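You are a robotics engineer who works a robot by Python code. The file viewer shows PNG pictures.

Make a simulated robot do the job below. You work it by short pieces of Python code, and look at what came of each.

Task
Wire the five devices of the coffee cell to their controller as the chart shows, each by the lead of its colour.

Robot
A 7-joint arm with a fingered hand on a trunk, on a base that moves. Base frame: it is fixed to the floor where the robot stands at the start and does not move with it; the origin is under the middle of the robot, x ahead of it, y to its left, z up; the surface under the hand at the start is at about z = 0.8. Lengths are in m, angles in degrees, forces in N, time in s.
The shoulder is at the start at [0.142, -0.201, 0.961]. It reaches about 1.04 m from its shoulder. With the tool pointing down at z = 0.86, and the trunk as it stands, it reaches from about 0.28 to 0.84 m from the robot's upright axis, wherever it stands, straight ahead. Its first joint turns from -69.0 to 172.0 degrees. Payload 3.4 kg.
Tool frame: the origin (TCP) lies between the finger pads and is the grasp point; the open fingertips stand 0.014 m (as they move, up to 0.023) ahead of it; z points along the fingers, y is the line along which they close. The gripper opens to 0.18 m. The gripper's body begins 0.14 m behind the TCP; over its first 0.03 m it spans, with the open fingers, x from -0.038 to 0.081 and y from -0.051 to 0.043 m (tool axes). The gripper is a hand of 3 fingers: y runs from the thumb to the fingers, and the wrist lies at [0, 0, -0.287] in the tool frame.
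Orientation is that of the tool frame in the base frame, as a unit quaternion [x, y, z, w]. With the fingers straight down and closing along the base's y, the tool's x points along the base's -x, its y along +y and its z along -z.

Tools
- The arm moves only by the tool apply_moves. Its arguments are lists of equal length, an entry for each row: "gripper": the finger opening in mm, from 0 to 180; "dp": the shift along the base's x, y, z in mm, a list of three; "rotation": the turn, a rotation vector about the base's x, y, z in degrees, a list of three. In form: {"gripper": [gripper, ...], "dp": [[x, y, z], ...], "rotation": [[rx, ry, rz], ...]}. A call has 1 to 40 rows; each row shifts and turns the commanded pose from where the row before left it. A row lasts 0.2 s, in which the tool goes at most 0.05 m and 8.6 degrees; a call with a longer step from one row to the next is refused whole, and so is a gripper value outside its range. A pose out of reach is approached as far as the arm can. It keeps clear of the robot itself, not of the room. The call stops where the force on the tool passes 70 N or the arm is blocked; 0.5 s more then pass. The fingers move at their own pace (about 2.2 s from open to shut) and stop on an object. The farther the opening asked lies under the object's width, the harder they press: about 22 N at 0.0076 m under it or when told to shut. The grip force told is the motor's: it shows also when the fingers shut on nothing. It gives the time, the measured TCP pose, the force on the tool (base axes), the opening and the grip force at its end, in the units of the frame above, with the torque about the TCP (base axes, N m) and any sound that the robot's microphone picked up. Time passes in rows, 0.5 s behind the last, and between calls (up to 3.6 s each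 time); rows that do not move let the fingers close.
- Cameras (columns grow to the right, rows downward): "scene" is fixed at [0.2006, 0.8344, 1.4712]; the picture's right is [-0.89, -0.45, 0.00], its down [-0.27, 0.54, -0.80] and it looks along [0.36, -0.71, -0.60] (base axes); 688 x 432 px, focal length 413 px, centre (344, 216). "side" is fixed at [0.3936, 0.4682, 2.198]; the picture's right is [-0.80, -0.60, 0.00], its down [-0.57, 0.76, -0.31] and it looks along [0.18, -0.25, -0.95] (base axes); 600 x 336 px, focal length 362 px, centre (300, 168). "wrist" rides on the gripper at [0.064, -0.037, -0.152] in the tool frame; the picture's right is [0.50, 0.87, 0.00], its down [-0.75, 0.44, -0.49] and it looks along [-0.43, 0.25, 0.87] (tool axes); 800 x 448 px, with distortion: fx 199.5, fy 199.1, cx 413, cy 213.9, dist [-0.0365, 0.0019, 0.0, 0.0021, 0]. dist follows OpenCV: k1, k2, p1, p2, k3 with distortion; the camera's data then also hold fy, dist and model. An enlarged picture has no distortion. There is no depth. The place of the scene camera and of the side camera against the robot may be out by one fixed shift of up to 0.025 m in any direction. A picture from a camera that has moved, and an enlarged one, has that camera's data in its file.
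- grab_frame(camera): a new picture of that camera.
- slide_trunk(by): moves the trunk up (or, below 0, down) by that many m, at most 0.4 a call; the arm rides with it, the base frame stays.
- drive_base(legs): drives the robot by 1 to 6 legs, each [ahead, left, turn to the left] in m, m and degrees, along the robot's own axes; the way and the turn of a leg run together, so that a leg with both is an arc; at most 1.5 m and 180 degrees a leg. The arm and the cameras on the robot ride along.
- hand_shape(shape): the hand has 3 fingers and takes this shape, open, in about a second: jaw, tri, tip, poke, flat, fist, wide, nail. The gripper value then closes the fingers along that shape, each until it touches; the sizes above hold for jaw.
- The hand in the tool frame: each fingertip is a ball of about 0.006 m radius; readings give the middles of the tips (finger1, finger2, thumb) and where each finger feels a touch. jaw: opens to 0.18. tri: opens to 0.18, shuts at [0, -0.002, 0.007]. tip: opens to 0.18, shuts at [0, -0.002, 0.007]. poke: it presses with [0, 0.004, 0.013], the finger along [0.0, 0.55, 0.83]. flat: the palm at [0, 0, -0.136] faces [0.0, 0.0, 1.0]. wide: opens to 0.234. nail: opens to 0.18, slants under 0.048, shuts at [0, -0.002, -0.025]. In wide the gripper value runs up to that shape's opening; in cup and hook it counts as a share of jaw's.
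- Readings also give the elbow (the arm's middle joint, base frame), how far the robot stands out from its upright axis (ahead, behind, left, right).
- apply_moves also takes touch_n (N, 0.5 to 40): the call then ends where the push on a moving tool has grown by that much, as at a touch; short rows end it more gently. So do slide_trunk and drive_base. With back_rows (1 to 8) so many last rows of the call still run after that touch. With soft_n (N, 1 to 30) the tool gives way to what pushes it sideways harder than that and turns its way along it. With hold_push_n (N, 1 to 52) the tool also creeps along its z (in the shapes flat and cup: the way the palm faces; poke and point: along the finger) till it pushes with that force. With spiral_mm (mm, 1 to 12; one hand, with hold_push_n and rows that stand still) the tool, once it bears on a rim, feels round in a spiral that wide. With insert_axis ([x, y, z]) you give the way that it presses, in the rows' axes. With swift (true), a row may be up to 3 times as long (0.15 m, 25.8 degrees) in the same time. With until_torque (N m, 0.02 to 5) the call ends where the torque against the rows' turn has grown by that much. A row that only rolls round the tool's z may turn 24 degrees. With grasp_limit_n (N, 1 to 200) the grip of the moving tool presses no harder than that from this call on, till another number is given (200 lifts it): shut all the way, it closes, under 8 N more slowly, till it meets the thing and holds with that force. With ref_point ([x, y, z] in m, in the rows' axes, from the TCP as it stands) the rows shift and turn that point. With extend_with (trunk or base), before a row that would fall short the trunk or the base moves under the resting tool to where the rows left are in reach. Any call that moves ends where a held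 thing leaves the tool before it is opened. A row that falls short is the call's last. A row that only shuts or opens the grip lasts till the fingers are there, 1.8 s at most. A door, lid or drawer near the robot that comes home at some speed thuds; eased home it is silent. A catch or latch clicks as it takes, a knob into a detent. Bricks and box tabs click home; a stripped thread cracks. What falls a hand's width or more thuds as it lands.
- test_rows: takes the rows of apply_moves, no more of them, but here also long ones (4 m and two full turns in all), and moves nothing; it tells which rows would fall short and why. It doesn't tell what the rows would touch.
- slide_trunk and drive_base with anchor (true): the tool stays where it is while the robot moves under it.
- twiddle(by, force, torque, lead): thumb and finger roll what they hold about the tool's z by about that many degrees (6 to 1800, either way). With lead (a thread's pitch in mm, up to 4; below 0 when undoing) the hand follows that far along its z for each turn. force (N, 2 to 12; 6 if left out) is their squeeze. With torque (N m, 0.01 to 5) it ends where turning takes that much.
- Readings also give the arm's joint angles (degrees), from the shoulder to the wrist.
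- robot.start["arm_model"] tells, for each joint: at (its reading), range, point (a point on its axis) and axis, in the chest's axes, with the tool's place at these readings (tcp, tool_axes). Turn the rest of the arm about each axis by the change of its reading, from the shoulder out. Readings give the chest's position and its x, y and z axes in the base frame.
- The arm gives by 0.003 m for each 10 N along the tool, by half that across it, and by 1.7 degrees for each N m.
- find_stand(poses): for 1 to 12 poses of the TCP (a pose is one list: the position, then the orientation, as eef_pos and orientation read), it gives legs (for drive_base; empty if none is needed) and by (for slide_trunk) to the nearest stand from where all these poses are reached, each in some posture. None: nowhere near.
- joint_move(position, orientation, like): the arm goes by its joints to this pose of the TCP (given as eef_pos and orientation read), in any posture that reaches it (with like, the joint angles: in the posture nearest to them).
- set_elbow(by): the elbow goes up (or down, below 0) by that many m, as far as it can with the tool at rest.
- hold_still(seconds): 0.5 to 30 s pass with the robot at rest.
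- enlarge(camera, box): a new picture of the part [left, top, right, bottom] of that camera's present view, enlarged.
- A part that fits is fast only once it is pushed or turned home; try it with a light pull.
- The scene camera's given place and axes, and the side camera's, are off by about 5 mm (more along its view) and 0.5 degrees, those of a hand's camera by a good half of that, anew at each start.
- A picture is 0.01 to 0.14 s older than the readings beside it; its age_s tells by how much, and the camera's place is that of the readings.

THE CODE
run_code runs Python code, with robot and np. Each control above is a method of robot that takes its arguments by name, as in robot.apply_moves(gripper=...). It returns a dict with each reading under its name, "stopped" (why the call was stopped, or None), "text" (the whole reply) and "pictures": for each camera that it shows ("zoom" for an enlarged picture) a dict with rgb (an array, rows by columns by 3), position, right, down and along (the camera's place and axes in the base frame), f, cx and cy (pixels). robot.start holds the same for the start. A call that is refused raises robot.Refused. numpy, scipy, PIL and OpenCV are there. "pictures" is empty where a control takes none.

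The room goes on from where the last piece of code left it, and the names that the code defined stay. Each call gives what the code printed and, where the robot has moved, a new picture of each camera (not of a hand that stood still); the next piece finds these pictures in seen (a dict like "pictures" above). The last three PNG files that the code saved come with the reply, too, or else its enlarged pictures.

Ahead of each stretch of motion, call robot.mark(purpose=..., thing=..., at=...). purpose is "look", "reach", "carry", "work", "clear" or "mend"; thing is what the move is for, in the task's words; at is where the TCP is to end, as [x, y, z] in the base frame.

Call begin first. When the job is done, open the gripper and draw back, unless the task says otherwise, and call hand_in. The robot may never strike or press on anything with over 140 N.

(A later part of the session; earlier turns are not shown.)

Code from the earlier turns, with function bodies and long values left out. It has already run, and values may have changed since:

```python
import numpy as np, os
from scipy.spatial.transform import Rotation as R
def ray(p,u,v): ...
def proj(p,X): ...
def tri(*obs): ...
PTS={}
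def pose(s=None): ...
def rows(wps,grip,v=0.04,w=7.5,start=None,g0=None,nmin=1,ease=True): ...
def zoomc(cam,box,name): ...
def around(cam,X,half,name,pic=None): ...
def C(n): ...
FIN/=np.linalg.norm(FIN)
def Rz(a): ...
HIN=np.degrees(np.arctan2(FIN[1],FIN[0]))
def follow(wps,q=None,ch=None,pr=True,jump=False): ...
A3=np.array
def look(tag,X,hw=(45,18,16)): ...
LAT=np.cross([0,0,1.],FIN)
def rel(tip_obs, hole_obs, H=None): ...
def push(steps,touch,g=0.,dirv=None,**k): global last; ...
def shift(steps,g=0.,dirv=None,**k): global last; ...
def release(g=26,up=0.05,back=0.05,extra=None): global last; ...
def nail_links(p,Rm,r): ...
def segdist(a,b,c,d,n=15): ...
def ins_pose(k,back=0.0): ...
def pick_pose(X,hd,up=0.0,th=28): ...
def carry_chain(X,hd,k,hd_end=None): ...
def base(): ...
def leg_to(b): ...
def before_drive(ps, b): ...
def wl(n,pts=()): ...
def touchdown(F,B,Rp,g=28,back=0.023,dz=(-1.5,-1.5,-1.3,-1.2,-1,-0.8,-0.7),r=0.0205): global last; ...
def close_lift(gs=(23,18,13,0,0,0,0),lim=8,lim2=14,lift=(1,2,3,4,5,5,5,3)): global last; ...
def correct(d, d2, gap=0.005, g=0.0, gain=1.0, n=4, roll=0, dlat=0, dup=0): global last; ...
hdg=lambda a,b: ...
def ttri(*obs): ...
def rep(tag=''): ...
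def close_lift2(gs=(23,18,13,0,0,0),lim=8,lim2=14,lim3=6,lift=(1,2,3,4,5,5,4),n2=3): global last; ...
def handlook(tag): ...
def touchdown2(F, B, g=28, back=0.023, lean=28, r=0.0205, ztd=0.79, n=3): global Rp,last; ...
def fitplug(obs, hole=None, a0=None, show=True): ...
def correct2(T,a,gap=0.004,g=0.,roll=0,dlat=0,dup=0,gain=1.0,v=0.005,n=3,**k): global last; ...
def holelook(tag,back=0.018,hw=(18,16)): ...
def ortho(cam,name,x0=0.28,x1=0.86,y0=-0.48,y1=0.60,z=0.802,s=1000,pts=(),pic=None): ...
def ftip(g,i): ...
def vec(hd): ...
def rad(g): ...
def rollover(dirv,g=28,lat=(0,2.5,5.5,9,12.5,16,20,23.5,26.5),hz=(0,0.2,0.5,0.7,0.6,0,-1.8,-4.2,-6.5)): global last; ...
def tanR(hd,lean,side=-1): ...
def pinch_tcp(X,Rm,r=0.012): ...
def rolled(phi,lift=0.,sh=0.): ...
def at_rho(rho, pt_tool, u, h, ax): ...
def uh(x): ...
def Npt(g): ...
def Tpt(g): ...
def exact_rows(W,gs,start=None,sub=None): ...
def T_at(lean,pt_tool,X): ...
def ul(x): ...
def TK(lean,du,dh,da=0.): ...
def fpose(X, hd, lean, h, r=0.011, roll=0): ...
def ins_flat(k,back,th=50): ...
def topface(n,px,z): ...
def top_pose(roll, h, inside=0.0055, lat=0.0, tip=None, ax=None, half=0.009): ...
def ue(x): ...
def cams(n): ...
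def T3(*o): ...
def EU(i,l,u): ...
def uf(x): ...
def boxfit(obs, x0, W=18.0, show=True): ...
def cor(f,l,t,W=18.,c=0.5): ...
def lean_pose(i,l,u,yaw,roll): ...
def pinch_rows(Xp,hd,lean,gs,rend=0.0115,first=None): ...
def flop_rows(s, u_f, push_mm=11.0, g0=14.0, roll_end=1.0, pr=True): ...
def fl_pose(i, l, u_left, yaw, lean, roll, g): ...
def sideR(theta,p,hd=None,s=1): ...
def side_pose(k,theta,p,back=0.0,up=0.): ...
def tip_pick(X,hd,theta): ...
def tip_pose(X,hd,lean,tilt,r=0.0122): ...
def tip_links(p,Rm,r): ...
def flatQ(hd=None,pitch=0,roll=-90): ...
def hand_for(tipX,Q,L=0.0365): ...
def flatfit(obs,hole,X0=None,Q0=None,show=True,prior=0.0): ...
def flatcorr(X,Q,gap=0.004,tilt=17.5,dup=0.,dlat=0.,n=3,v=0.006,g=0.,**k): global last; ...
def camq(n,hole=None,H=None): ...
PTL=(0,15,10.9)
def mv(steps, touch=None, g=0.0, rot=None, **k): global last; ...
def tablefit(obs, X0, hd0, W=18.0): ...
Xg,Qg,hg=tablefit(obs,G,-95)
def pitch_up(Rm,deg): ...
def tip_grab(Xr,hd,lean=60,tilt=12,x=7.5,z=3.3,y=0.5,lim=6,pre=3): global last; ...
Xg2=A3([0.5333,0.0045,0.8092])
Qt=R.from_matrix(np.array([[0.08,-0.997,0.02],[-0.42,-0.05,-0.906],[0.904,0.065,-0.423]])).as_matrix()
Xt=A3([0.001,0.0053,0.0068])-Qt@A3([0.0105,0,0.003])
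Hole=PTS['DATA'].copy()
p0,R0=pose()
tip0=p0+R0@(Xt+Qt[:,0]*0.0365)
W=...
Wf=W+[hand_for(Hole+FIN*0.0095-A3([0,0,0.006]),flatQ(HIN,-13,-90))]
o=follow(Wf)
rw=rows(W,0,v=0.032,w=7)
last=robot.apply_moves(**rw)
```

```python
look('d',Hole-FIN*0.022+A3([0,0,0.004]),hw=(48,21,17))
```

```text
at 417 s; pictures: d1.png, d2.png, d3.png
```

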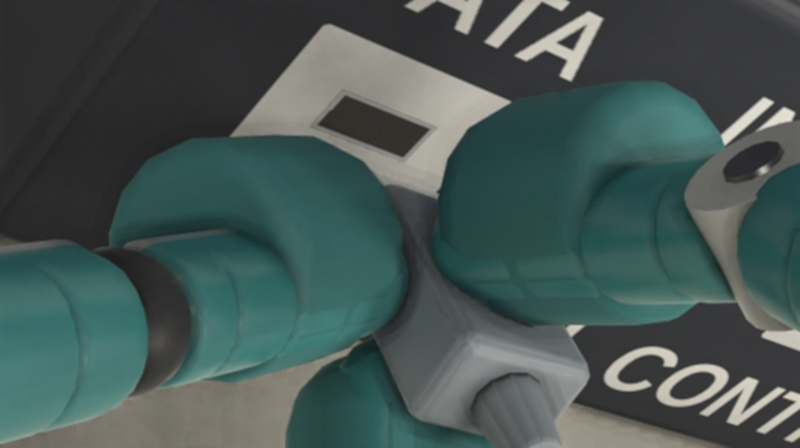

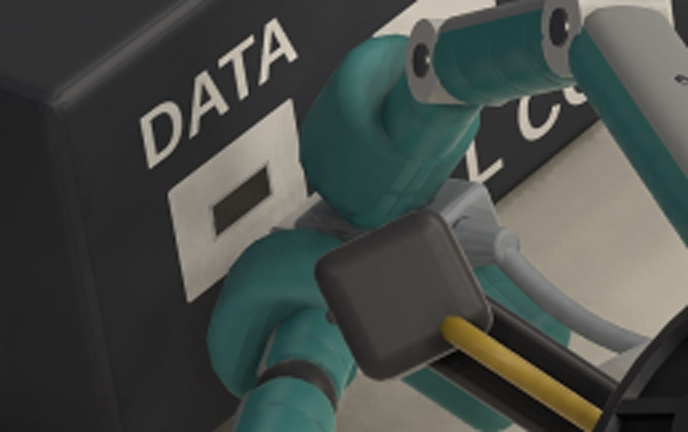

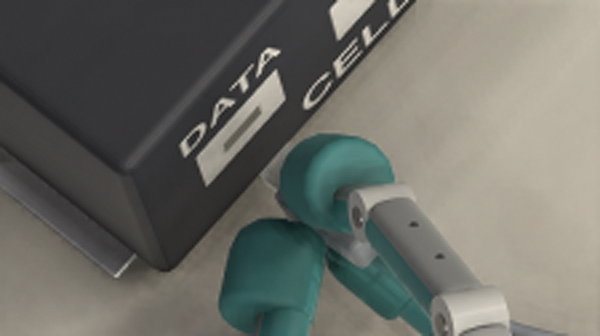

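```python
HO={'d1':(375,125),'d2':(242,200),'d3':(243,130)}
Xh,r=tri(*[(cams(n),*HO[n]) for n in HO]); print(Xh.round(4),r,Hole)
TT=(36.3,-2.1,5.8)
obs=[('d1',410,412,cor(0,1,1)),('d1',471,338,cor(0,-1,1)),('d1',588,370,cor(0,-1,-1)),('d1',390,185,cor(1,-1,1)),
('d2',273,227,TT),('d2',296,222,cor(1,-1,1)),('d2',483,185,cor(0,-1,-1)),('d2',505,245,(-7,0,0)),
('d3',260,175,TT),('d3',277,195,cor(1,-1,1)),('d3',358,263,cor(0,-1,1))]
X,Q,T=flatfit(obs,HO)
p0,R0=pose(); print((R0.T@Q).round(3))
for nm,o in (('plate TL',(('d1',328,23),('d2',168,191),('d3',196,158))),('tongue',(('d2',273,227),('d3',260,175)))):
    P,r=tri(*[(camq(n,HO),u,v) for n,u,v in o]); d=(P-Hole)*1000; print(nm,A3([d@FIN,d@LAT,d[2]]).round(1),r)
```

```text
[0.8019 0.1845 0.8398] [2.5, 1.4, 1.2] [0.8035 0.1849 0.8388]
tip in,left,up [-13.4   1.6   3.8] yaw -0.7 pitch -12.0 roll -93.5 rms 0.59 | moved in hand [1.4 3.  0.1] [-3.7 -1.1 -0.3]
res [0.7 1.1 0.8 0.4 1.2 0.6 0.7 1.  0.2 1.4 2.1]
[[ 0.102 -0.994 -0.04 ]
 [-0.402 -0.004 -0.916]
 [ 0.91   0.109 -0.4  ]]
plate TL [ 0.5 14.9 10.9] [0.2, 0.1, 0.1]
tongue [-12.4   6.8   3.4] [0.2, 0.2]
at 417 s; pictures: none, as the robot has not moved
```

```python
Q2=flatQ(HIN-0.5,-12.4,-92); T2=Hole+FIN*(-0.0131)+LAT*0.0013+A3([0,0,0.0027]); X2=T2-Q2[:,0]*0.0365
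flatcorr(X2,Q2,gap=0.004,dup=0.0002,v=0.005,touch_n=4)
```

```text
shift [ 9.  -1.9 -2.4] rot [ 1.9 -0.4  0.1] plug pitch -12.1
 None [0.7695, 0.1942, 0.8448] [0.2, 0.2, -0.2] ['clock: 418.4', 'opening: 0.0072', 'grasp_force: 5.6', 'fingertips: [[0.0102, 0.0062, 0.0064], [-0.0096, 0.0048, 0.0071], [0.0001, -0.005, 0.0059]]', 'touch: [[0.0064, 0.0062, 0.0069], [-0.006, 0.0057, 0.0066], [-0.0001, -0.0014, 0.0082]]']
at 418 s; pictures: scene, wrist, side
```

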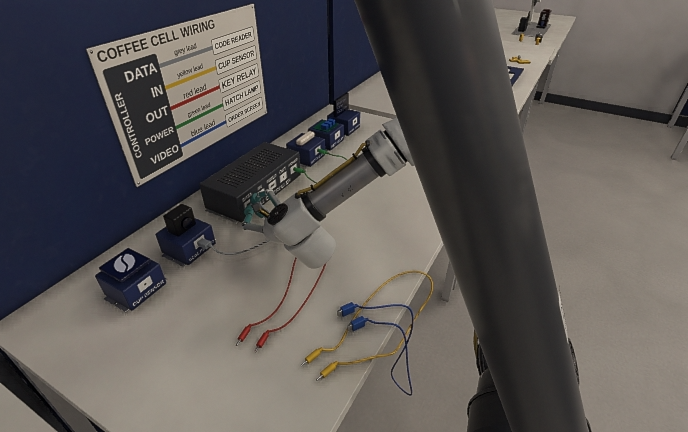

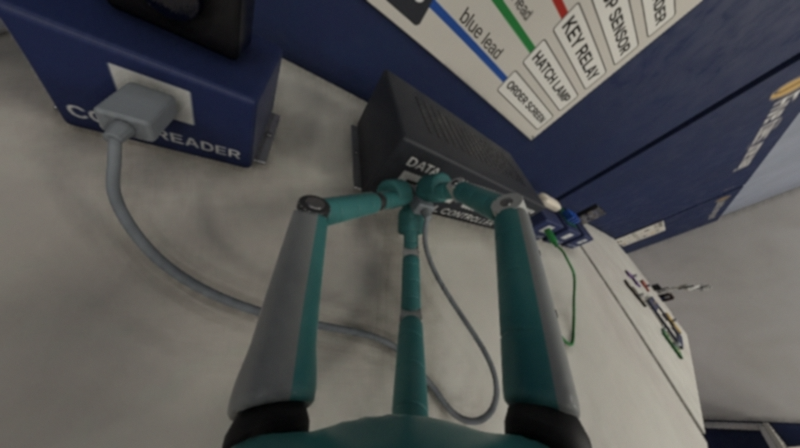

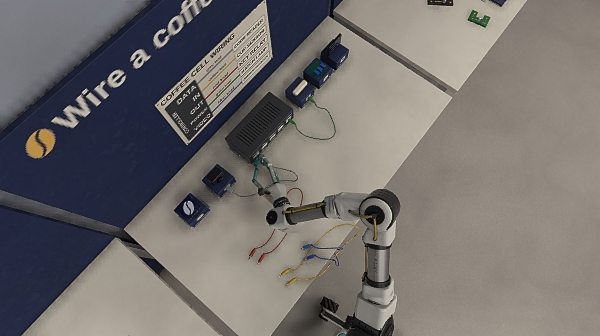

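```python
look('d',Hole-FIN*0.012+A3([0,0,0.003]),hw=(42,17,14))
```

```text
at 418 s; pictures: d1.png, d2.png, d3.png
```

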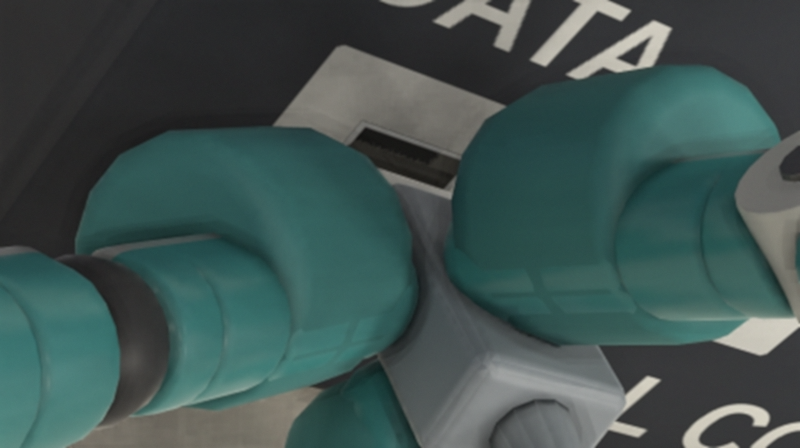

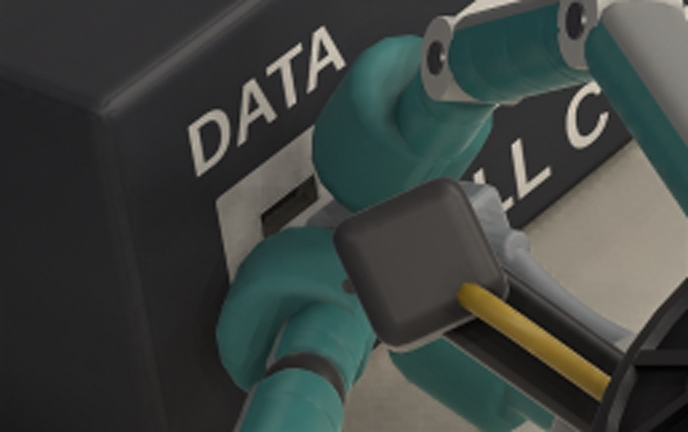

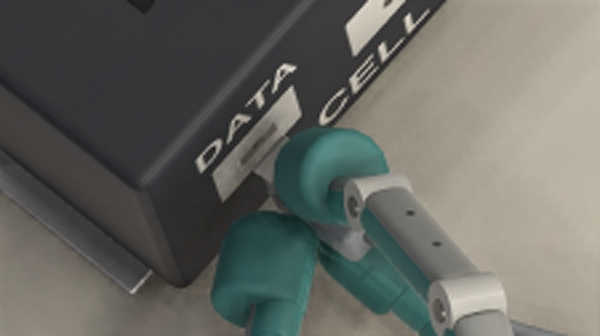

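```python
HO={'d1':(342,45,PTL),'d2':(216,200,PTL),'d3':(213,172,PTL)}
obs=[('d1',398,186,cor(1,-1,1)),('d1',489,360,cor(0,-1,1)),('d1',625,398,cor(0,-1,-1)),
('d2',492,187,cor(0,-1,-1)),('d2',515,243,(-7,0,0)),
('d3',254,171,TT),('d3',275,192,cor(1,-1,1)),('d3',355,257,cor(0,-1,1))]
X,Q,T=flatfit(obs,HO,prior=3)
def edgeline(pts,HO):
    # top front edge of the tongue, taken as parallel to the slot: (in, up) from rays in two or more pictures
    A=[];b=[]
    for n,u,v in pts:
        o,d=ray(camq(n,HO),u,v); nn=np.cross(d,LAT); nn/=np.linalg.norm(nn); A.append([nn@FIN,nn[2]]); b.append((o-Hole)@nn*1000)
    s=np.linalg.lstsq(np.array(A),np.array(b),rcond=None)[0]; print('edge in,up',s.round(1),'res',(np.array(A)@s-np.array(b)).round(2),'dirs',np.round(A,2).tolist()); return s
edgeline([('d1',385,170),('d1',450,194),('d2',295,226),('d2',333,201),('d3',256,169),('d3',280,140)],HO)
```

```text
tip in,left,up [-5.8  1.3  3. ] yaw -0.4 pitch -10.9 roll -93.6 rms 0.71 | moved in hand [-1.   4.5  2.1] [-5.7 -1.7  0. ]
res [0.2 1.3 1.6 1.1 0.9 0.1 1.3 2.3]
edge in,up [-4.3  0.5] res [-0.74 -0.5   0.42  0.99  0.1  -0.3 ] dirs [[0.64, 0.77], [0.65, 0.76], [0.7, 0.71], [0.7, 0.71], [0.95, 0.31], [0.95, 0.31]]
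at 418 s; pictures: none, as the robot has not moved
```

```python
p0,R0=pose()
robot.mark(purpose="work",thing="grey lead's other plug into DATA",at=[float(x) for x in p0+FIN*0.014-A3([0,0,0.006])])
mv([(2,-0.2,0.4),(2,-0.1,0.2),(1.5,0,0),(1.2,0,-0.1),(0.8,0,-0.3)],2.5)
look('d',Hole-FIN*0.012+A3([0,0,0.003]),hw=(42,17,14))
zoomc('wrist',[375,160,459,207],'d1'); None
```

```text
moved in,left,up [6.1 1.7 2.7] F [-0.8, 0.0, -0.7] | stopped in row 5: the force on the tool changed by as much as was asked; the commanded pose now lies on the row's line, as far along as the tool got | ['grasp_force: 6.0', 'fingertips: [[0.0102, 0.0062, 0.0064], [-0.0096, 0.0048, 0.0071], [0.0001, -0.005, 0.0059]]', 'touch: [[0.0056, 0.006, 0.007], [-0.0058, 0.0064, 0.0058], [-0.0002, -0.0006, 0.0072]]']
at 420 s; pictures: scene, wrist, side, d2.png, d3.png, d1.png
```

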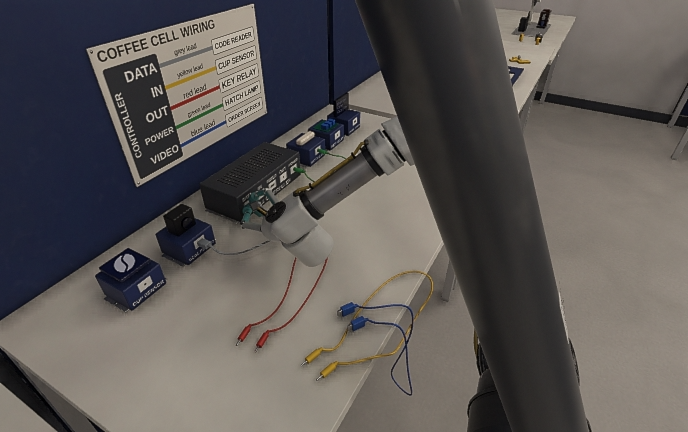

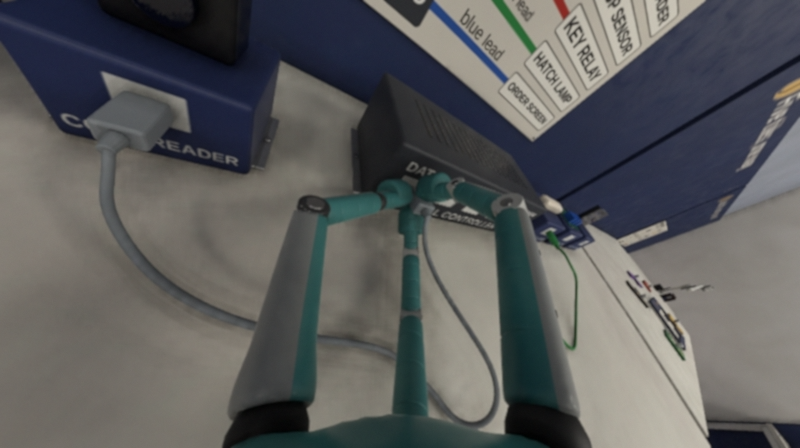

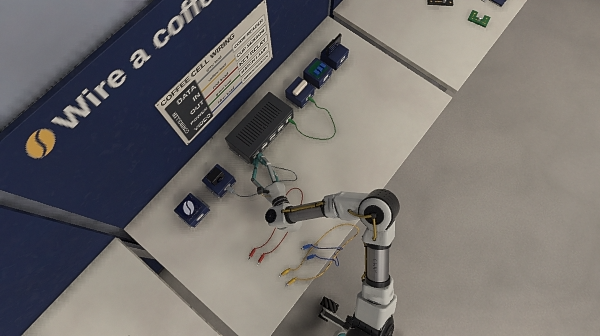

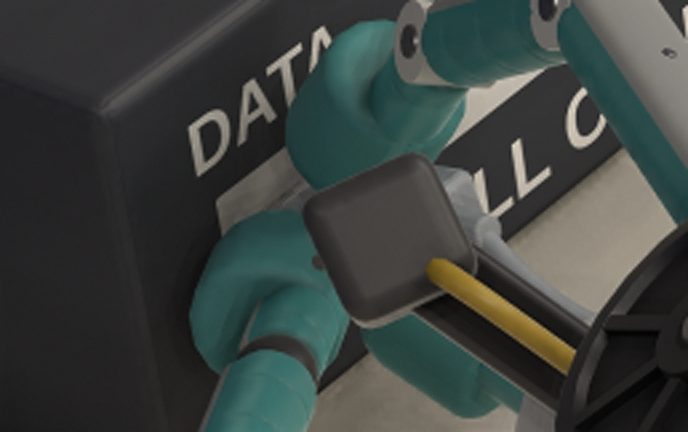

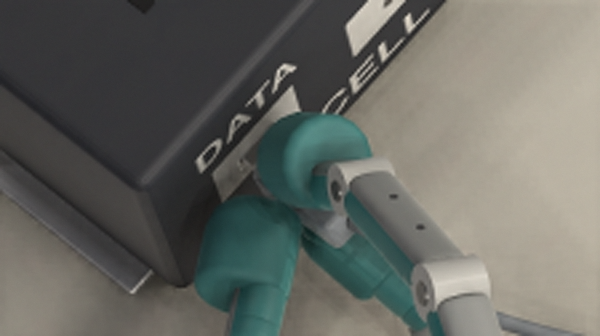

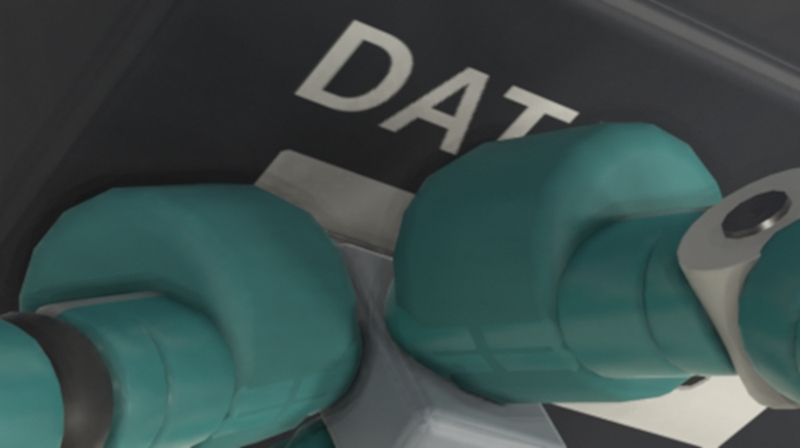

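```python
def disp(b2,a2,b3,a3):
    A,_=tri((cams('d2'),*b2),(cams('d3'),*b3)); B,r=tri((cams('d2'),*a2),(cams('d3'),*a3)); d=(B-A)*1000; print(A3([d@FIN,d@LAT,d[2]]).round(1),r)
disp((436,55),(409,40),(353,207),(338,190))
disp((575,20),(546,5),(437,305),(421,289))
HO={'d1':(287,149,PTL),'d2':(216,200,PTL),'d3':(213,172,PTL)}
zoomc('wrist',[400,174,430,194],'e1'); around('scene',Hole,8,'e2'); around('side',Hole,8,'e3')
```

```text
[ 5.7 -0.8  0.4] [0.2, 0.2]
[ 5.4 -0.4  0.6] [0.1, 0.1]
at 420 s; pictures: e1.png, e2.png, e3.png
```

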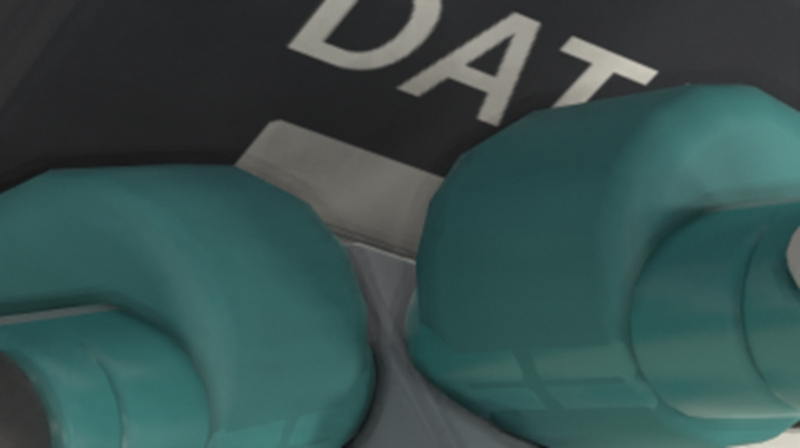

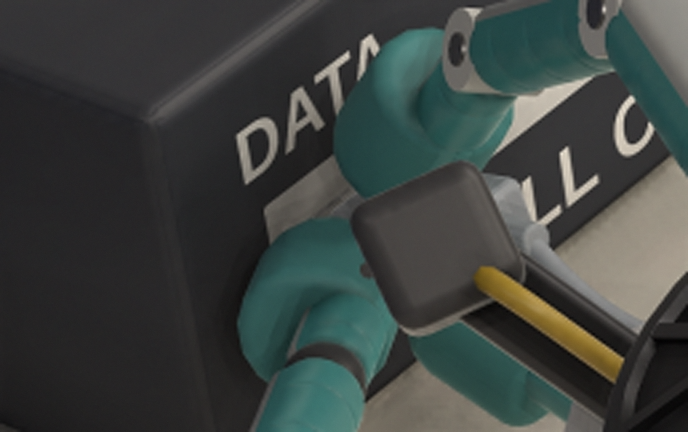

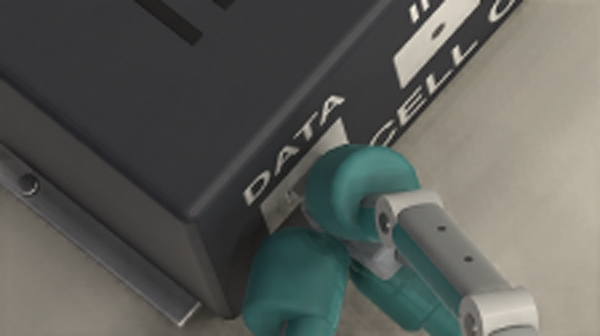

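```python
mv([(0.3,0,-0.8),(0.8,0,-0.7),(0.9,0,-0.7),(0.7,0,-1.1),(0.5,0,-1.3),(0.5,0,-1.3),(0.5,0,-0.8),(0,0,0),(0,0,0)],6)
zoomc('wrist',[375,160,459,225],'d1'); around('scene',Hole-FIN*0.012+A3([0,0,0.003]),17,'d2'); around('side',Hole-FIN*0.012+A3([0,0,0.003]),14,'d3')
```

```text
moved in,left,up [ 1.2  0.7 -4.4] F [-2.8, 0.5, 1.1] | stopped in row 8: the force on the tool changed by as much as was asked; the commanded pose now lies on the row's line, as far along as the tool got | ['grasp_force: 6.0', 'fingertips: [[0.0103, 0.0064, 0.0058], [-0.0099, 0.0056, 0.007], [0.0001, -0.005, 0.0059]]', 'touch: [[0.0067, 0.0055, 0.0071], [-0.0063, 0.006, 0.0059], [-0.0004, -0.0005, 0.0079]]']
at 422 s; pictures: scene, wrist, side, d1.png, d2.png, d3.png
```

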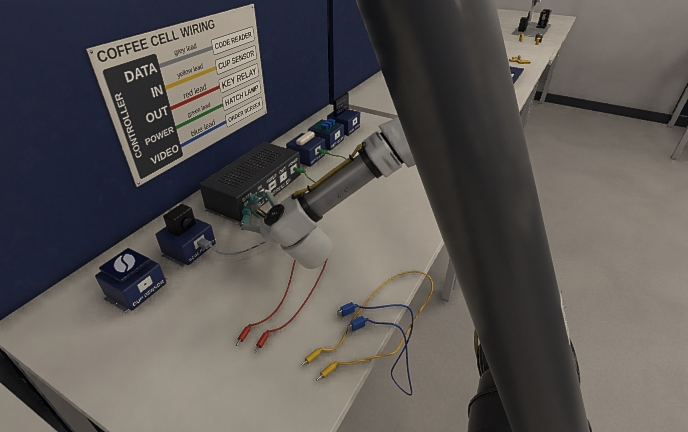

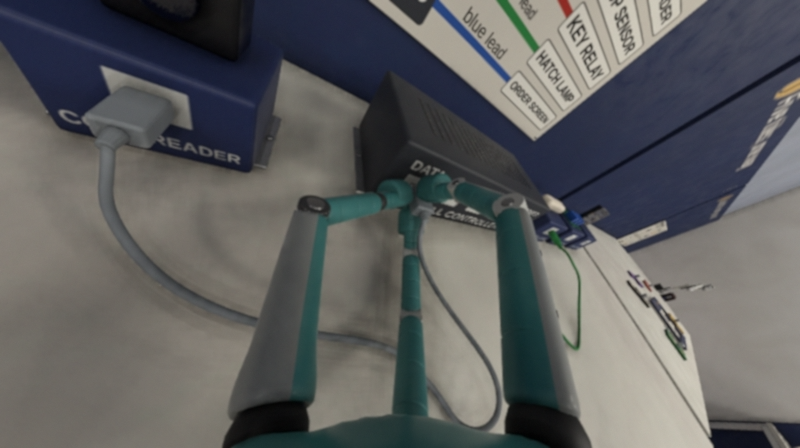

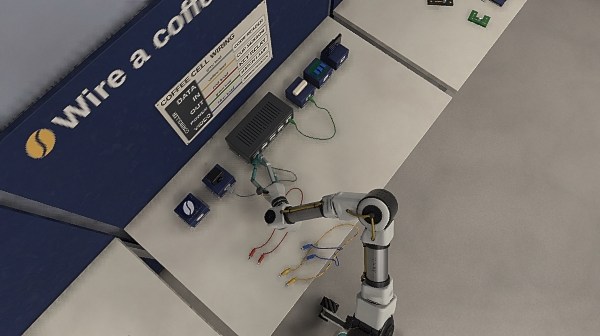

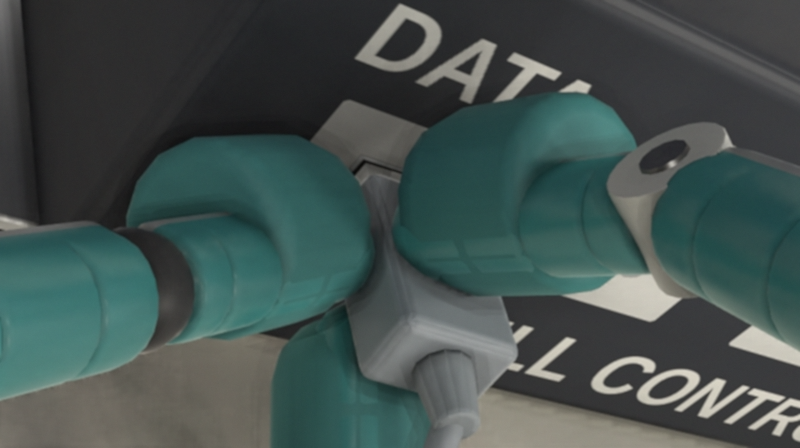

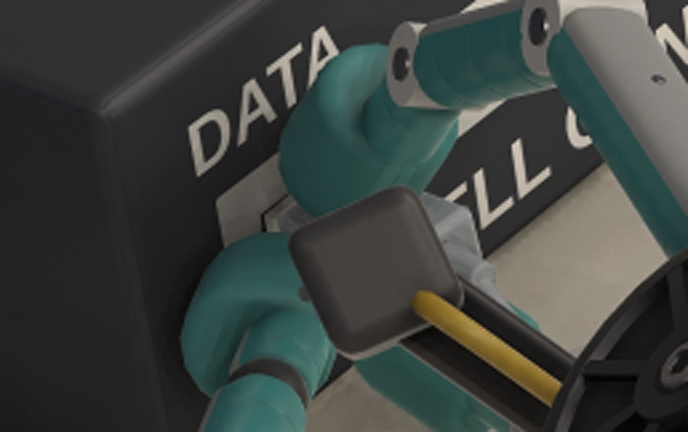

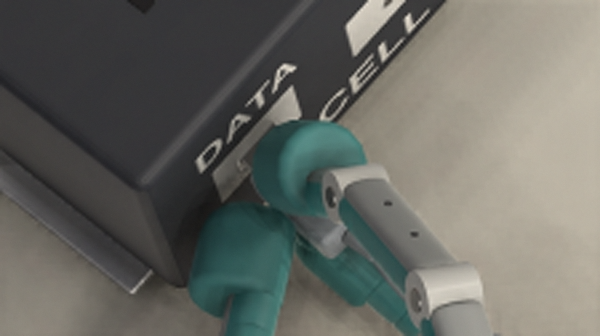

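```python
mv([(0.8,0,-0.7),(1.0,0,-0.6),(1.2,0,-0.4),(1.5,0,0),(1.5,0,0),(1.5,0,0),(1.5,0,0),(1.5,0,0),(1.2,0,0)],16,grasp_limit_n=14)
zoomc('wrist',[375,160,459,225],'d1'); around('scene',Hole-FIN*0.012+A3([0,0,0.003]),17,'d2'); around('side',Hole-FIN*0.012+A3([0,0,0.003]),14,'d3')
```

```text
moved in,left,up [ 7.2  1.7 -0.1] F [-12.1, 4.4, 3.1] | None | ['grasp_force: 14.8', 'fingertips: [[0.0098, 0.0065, 0.0058], [-0.0084, 0.0062, 0.0072], [0.0002, -0.0016, 0.0052]]', 'touch: [[0.0071, 0.0068, 0.0089], [-0.006, 0.0059, 0.0061], [0.0001, 0.0015, 0.006]]']
at 424 s; pictures: scene, wrist, side, d1.png, d2.png, d3.png
```

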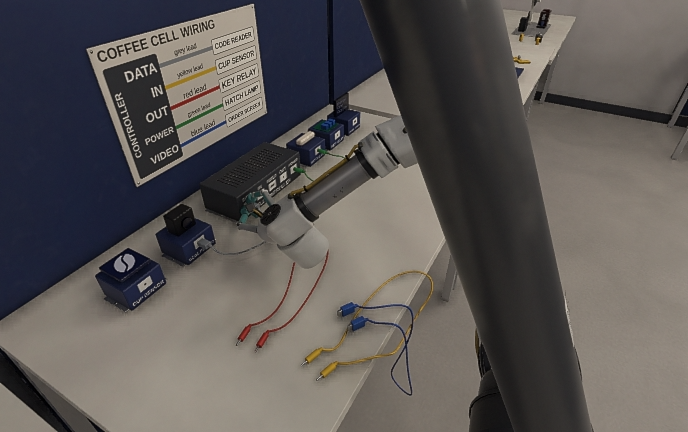

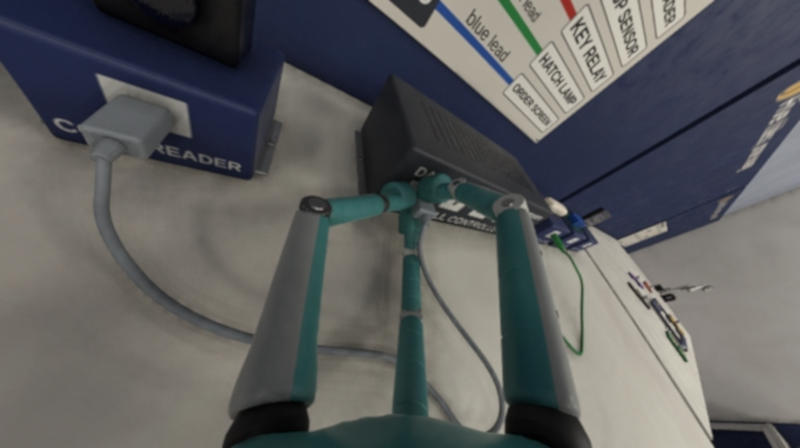

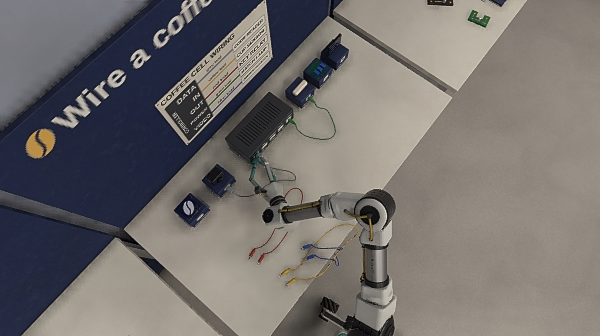

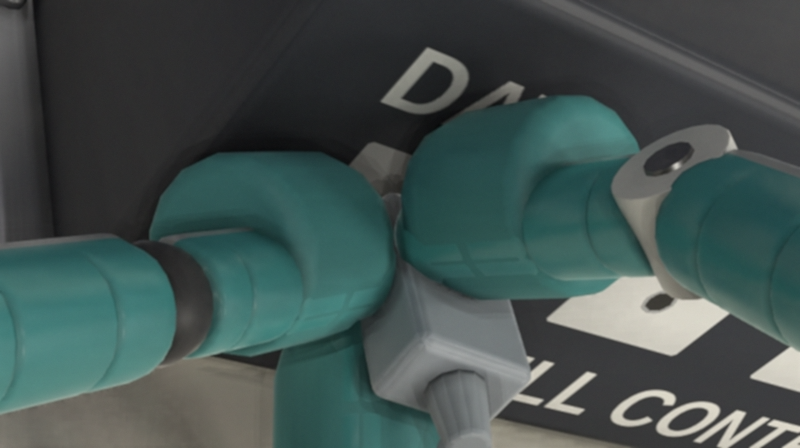

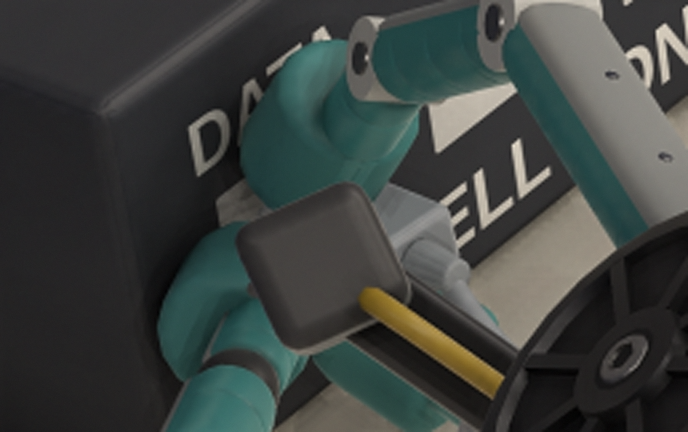

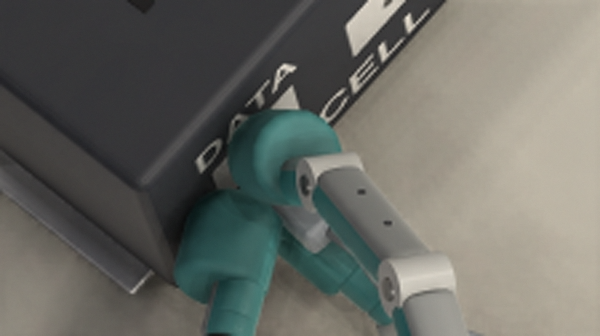

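```python
mv([(0.8,0.6,0),(1.0,0.5,0),(1.0,0.2,0),(0.7,0,0)],9,grasp_limit_n=17)
zoomc('wrist',[375,160,459,225],'d1'); around('scene',Hole-FIN*0.012+A3([0,0,0.003]),17,'d2'); around('side',Hole-FIN*0.012+A3([0,0,0.003]),14,'d3')
```

```text
moved in,left,up [ 1.   0.9 -1.1] F [-16.0, 4.3, 4.8] | None | ['grasp_force: 16.9', 'fingertips: [[0.0098, 0.0065, 0.0058], [-0.0089, 0.0054, 0.0059], [-0.0005, -0.0007, 0.0044]]', 'touch: [[0.006, 0.0083, 0.0091], [-0.0065, 0.0054, 0.0055], [0.0001, 0.0028, 0.0042]]']
at 425 s; pictures: scene, wrist, side, d1.png, d2.png, d3.png
```

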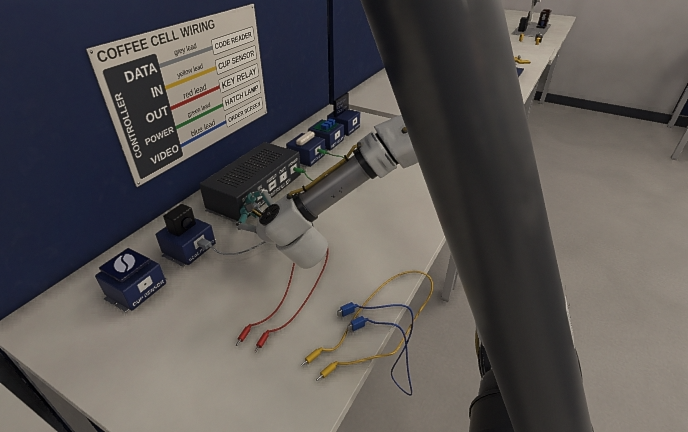

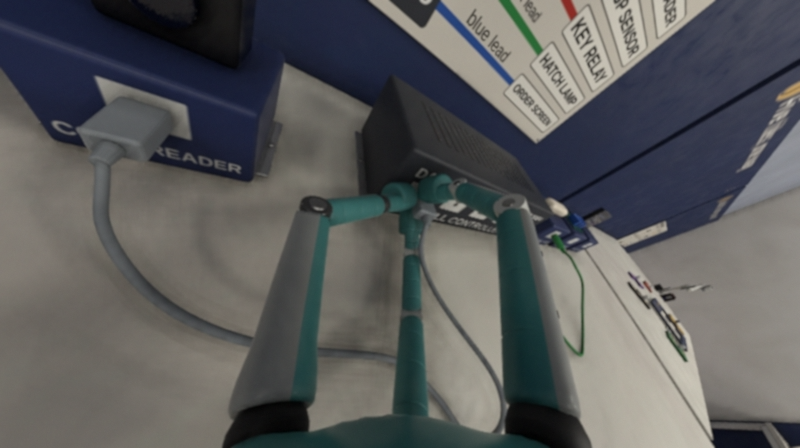

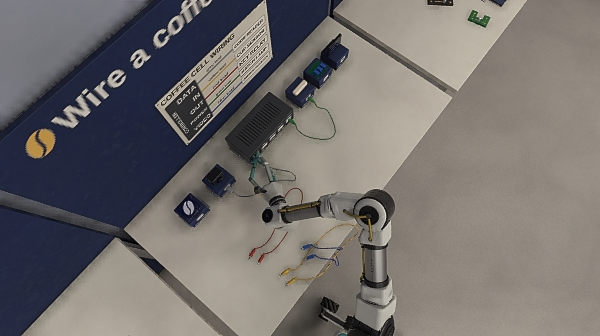

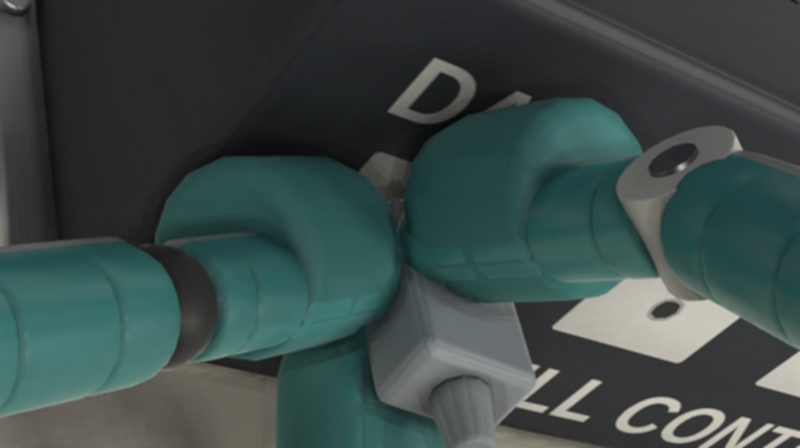

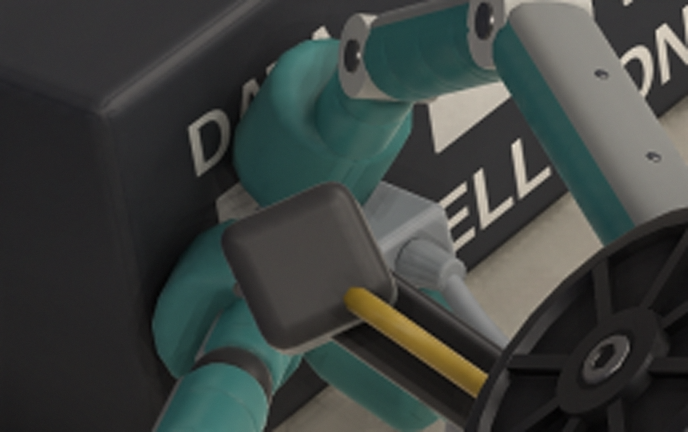

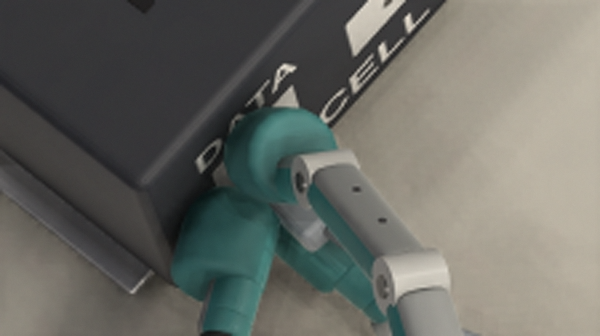

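```python
HO={'d1':(378,152,PTL),'d2':(216,200,PTL),'d3':(213,172,PTL)}
obs=[('d1',380,398,cor(0,1,1)),('d1',433,345,cor(0,-1,1)),('d1',535,377,cor(0,-1,-1)),
('d2',445,207,cor(0,-1,-1)),('d2',455,268,(-7,0,0)),('d3',312,252,cor(0,1,1))]
X,Q,T=flatfit(obs,HO,prior=2)
print(last['moment']); print(last['text'])
zoomc('wrist',[60,60,220,170],'e1'); around('scene',PTS['CODE']-FIN*0.012,17,'e2'); around('side',PTS['CODE']-FIN*0.012,14,'e3')
```

```text
tip in,left,up [6.5 3.4 0.5] yaw -1.1 pitch -5.0 roll -87.1 rms 0.44 | moved in hand [-4.8  2.1 -1.3] [ 0.4 -7.7 -1.8]
res [0.8 0.7 0.7 0.6 1.3 0.4]
[-0.07, -0.08, -0.15]
clock: 425.4
eef_pos: [0.7852, 0.1986, 0.8419]
orientation: [0.785, -0.147, 0.575, 0.177]
ft_force: [-16.0, 4.3, 4.8]
moment: [-0.07, -0.08, -0.15]
opening: 0.0085
grasp_force: 16.9
shape: tip
fingertips: [[0.0098, 0.0065, 0.0058], [-0.0089, 0.0054, 0.0059], [-0.0005, -0.0007, 0.0044]]
touch: [[0.006, 0.0083, 0.0091], [-0.0065, 0.0054, 0.0055], [0.0001, 0.0028, 0.0042]]
joint angles: [-8.4, 133.0, 13.9, 112.7, -151.2, 62.6, 24.7]
elbow: [0.3183, 0.1838, 1.1681]
joints allow a turn about the tool's z of: [180.0, -210.0]
trunk travel left (down, up): [-0.075, 0.467]
robot x, y, heading: [-0.0585, 0.6118, 8.0]
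stands out: [0.792, 0.258, 0.26, 0.566]
chest position: [0.0683, 0.6265, 0.9686]
chest axes: [[0.9015, 0.125, -0.4142], [-0.1361, 0.9907, 0.0028], [0.4107, 0.0539, 0.9102]]
at 425 s; pictures: e1.png, e2.png, e3.png
```

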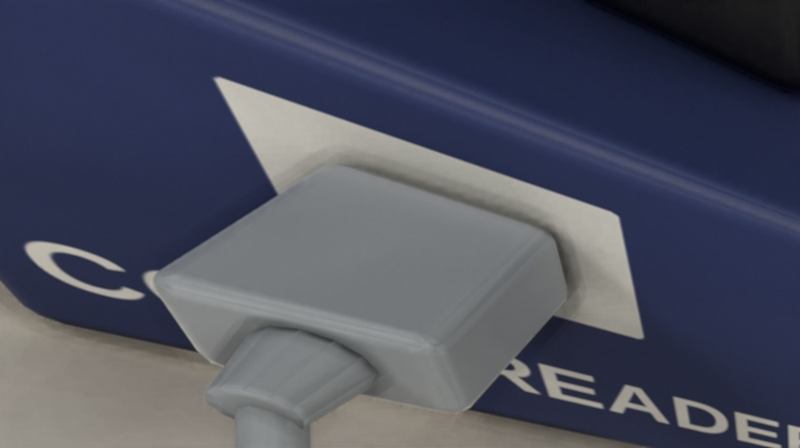

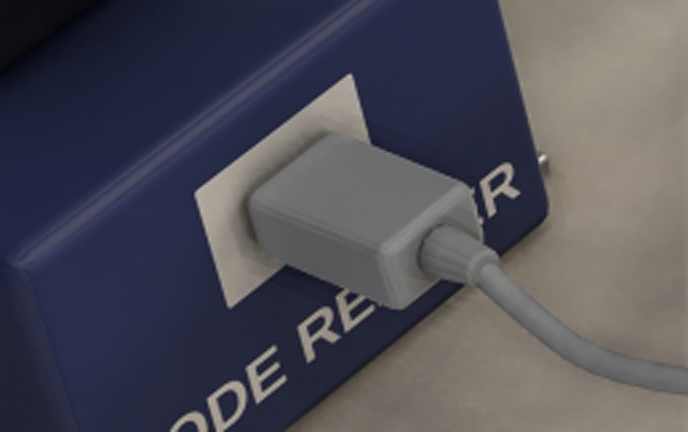

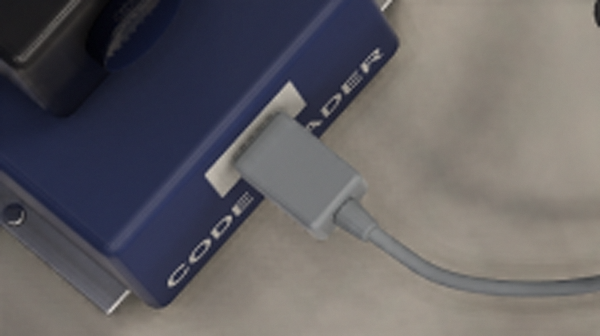

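```python
Hole=PTS['CODE'].copy()
HOc={'e1':(215,77,PTL),'e2':(195,195,PTL),'e3':(205,175,PTL)}
obs=[('e1',335,166,cor(1,-1,1)),('e1',548,232,cor(1,-1,-1)),('e1',566,296,cor(1,1,-1)),('e1',157,279,cor(0,-1,1)),('e1',438,349,cor(0,-1,-1)),('e1',467,411,cor(0,1,-1)),
('e2',249,197,cor(1,-1,1)),('e2',330,133,cor(1,-1,-1)),('e2',259,250,cor(1,1,1)),('e2',382,250,cor(0,-1,1)),('e2',465,184,cor(0,-1,-1)),('e2',397,308,cor(0,1,1)),
('e3',236,163,cor(1,-1,1)),('e3',277,114,cor(1,-1,-1)),('e3',315,228,cor(0,-1,1)),('e3',363,178,cor(0,-1,-1))]
Xc,Qc,Tc=flatfit(obs,HOc,X0=Hole-FIN*0.027,Q0=flatQ())
Hole=PTS['DATA'].copy()
# where would the seated plug's corners be seen at DATA?
for n in ('d1','d2','d3'):
    c=camq(n,HO); Xs=Hole+(Xc-PTS['CODE'])
    print(n,[np.round(proj(c,Xs+Qc@A3(m,float)/1000)).tolist() for m in (cor(0,1,1),cor(0,-1,1),cor(0,-1,-1),(-7,0,0))])
around('scene',Hole-FIN*0.022,10,'g2'); around('side',Hole-FIN*0.022,9,'g3')
```

```text
tip in,left,up [8.2 0.  0.3] yaw 1.0 pitch -1.7 roll -88.0 rms 0.39 | moved in hand [-1.3 -0.6  1.3] [2.1 1.6 1. ]
res [0.4 0.3 1.  0.4 0.3 1.  0.5 0.8 0.4 0.8 1.  0.3 0.5 1.3 0.2 0.9]
d1 [[404.0, 403.0], [449.0, 362.0], [547.0, 387.0], [493.0, 444.0]]
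d2 [[393.0, 300.0], [386.0, 252.0], [453.0, 200.0], [461.0, 262.0]]
d3 [[323.0, 237.0], [319.0, 223.0], [363.0, 173.0], [366.0, 223.0]]
at 425 s; pictures: g2.png, g3.png
```

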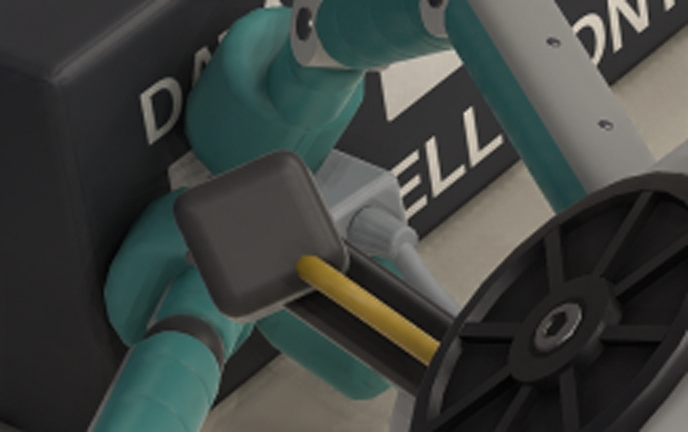

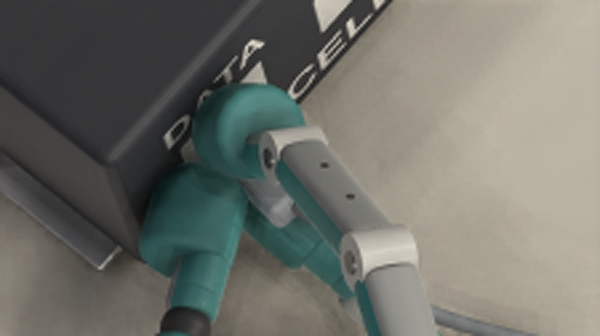

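```python
p0,R0=pose(); piv=p0+A3([0.022,-0.014,-0.002])
def swing(deg,steps_in,n):
    W=[]
    for k in range(n):
        s=(k+1)/n; dR=Rz(deg*s); W.append((piv+dR@(p0-piv)+FIN*steps_in[k]/1000,dR@R0))
    return W
W=swing(4.5,[-1.5,-2.8,-3.2,-3.2],4)
rw=exact_rows(W,[0.]*4); rw['gripper']+=[0.]*2; rw['dp']+=[[0,0,0]]*2; rw['rotation']+=[[0,0,0]]*2
last=robot.apply_moves(**rw,grasp_limit_n=12); rep('swung'); print(last.get('mean force'),last['moment'])
zoomc('wrist',[375,160,459,225],'d1'); around('scene',Hole-FIN*0.012+A3([0,0,0.003]),17,'d2'); around('side',Hole-FIN*0.012+A3([0,0,0.003]),14,'d3')
```

```text
swung None [0.7846, 0.1977, 0.8421] [-7.6, 5.1, 2.6] ['clock: 426.8', 'opening: 0.0081', 'grasp_force: 12.0', 'fingertips: [[0.01, 0.005, 0.0059], [-0.0086, 0.0029, 0.0057], [0.0003, -0.0012, 0.0057]]', 'touch: [[0.0074, 0.0052, 0.0081], [-0.0054, 0.0029, 0.0053], [-0.0004, 0.0023, 0.0049]]']
[-7.62, 4.14, 3.55] [-0.05, -0.07, -0.01]
at 427 s; pictures: scene, wrist, side, d1.png, d2.png, d3.png
```

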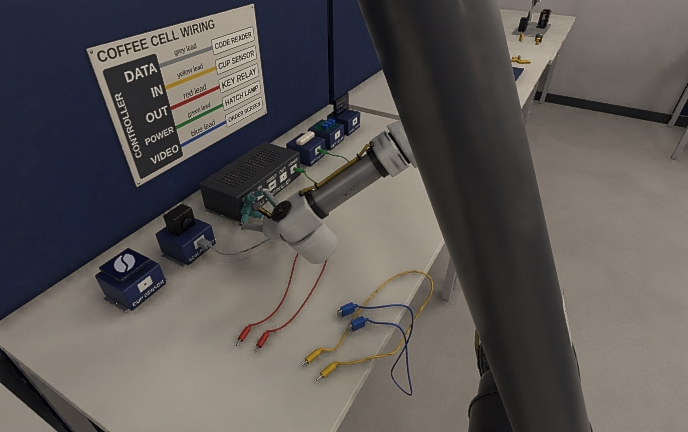

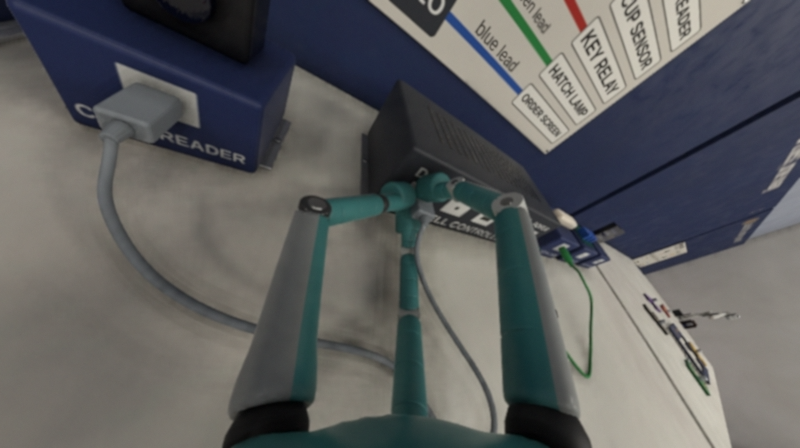

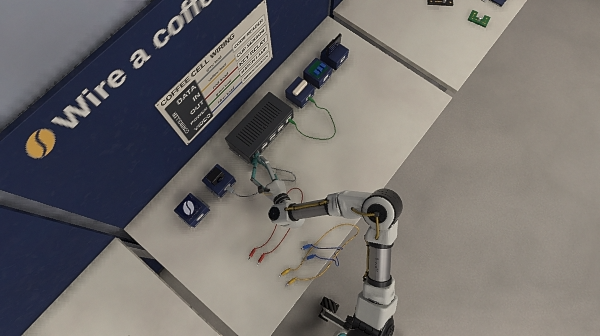

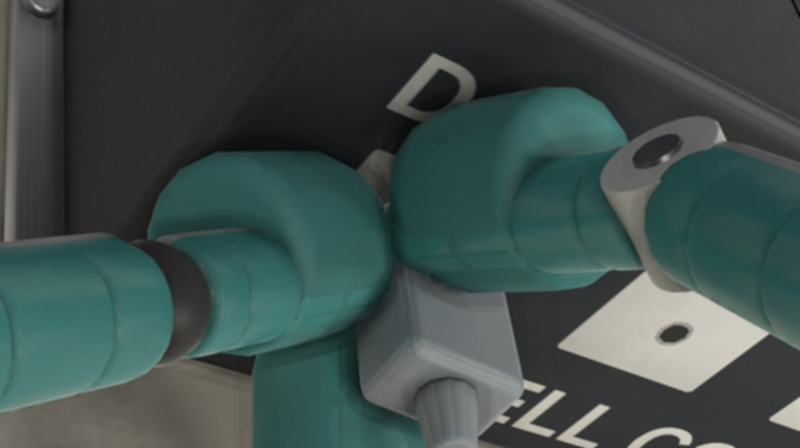

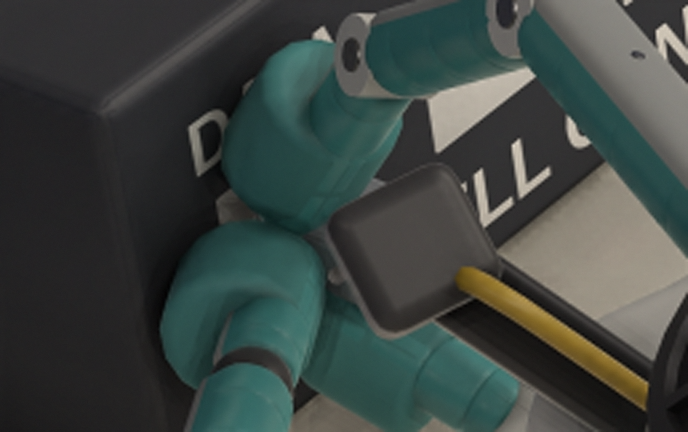

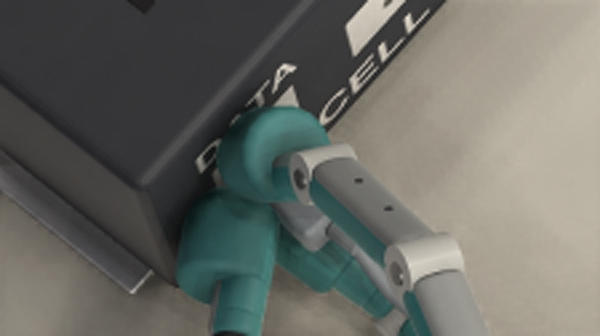

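```python
mv([(-2,0.7,0.4),(-2,0.7,0.4),(-1.6,0.3,0.2),(0,0,0),(0,0,0)],grasp_limit_n=9)
zoomc('wrist',[375,160,459,225],'d1'); around('side',Hole-FIN*0.012+A3([0,0,0.003]),14,'d3')
```

```text
moved in,left,up [-1.7 -1.8  0.2] F [3.1, 0.1, 0.6] | None | ['mean force: [2.16, 0.26, 1.47]', 'grasp_force: 9.1', 'fingertips: [[0.011, 0.0037, 0.006], [-0.0086, 0.002, 0.0066], [-0.0002, -0.0036, 0.005]]', 'touch: [[0.0072, 0.0046, 0.0072], [-0.0065, 0.0032, 0.0068], [0.0005, 0.0006, 0.0062]]']
at 428 s; pictures: scene, wrist, side, d1.png, d3.png
```

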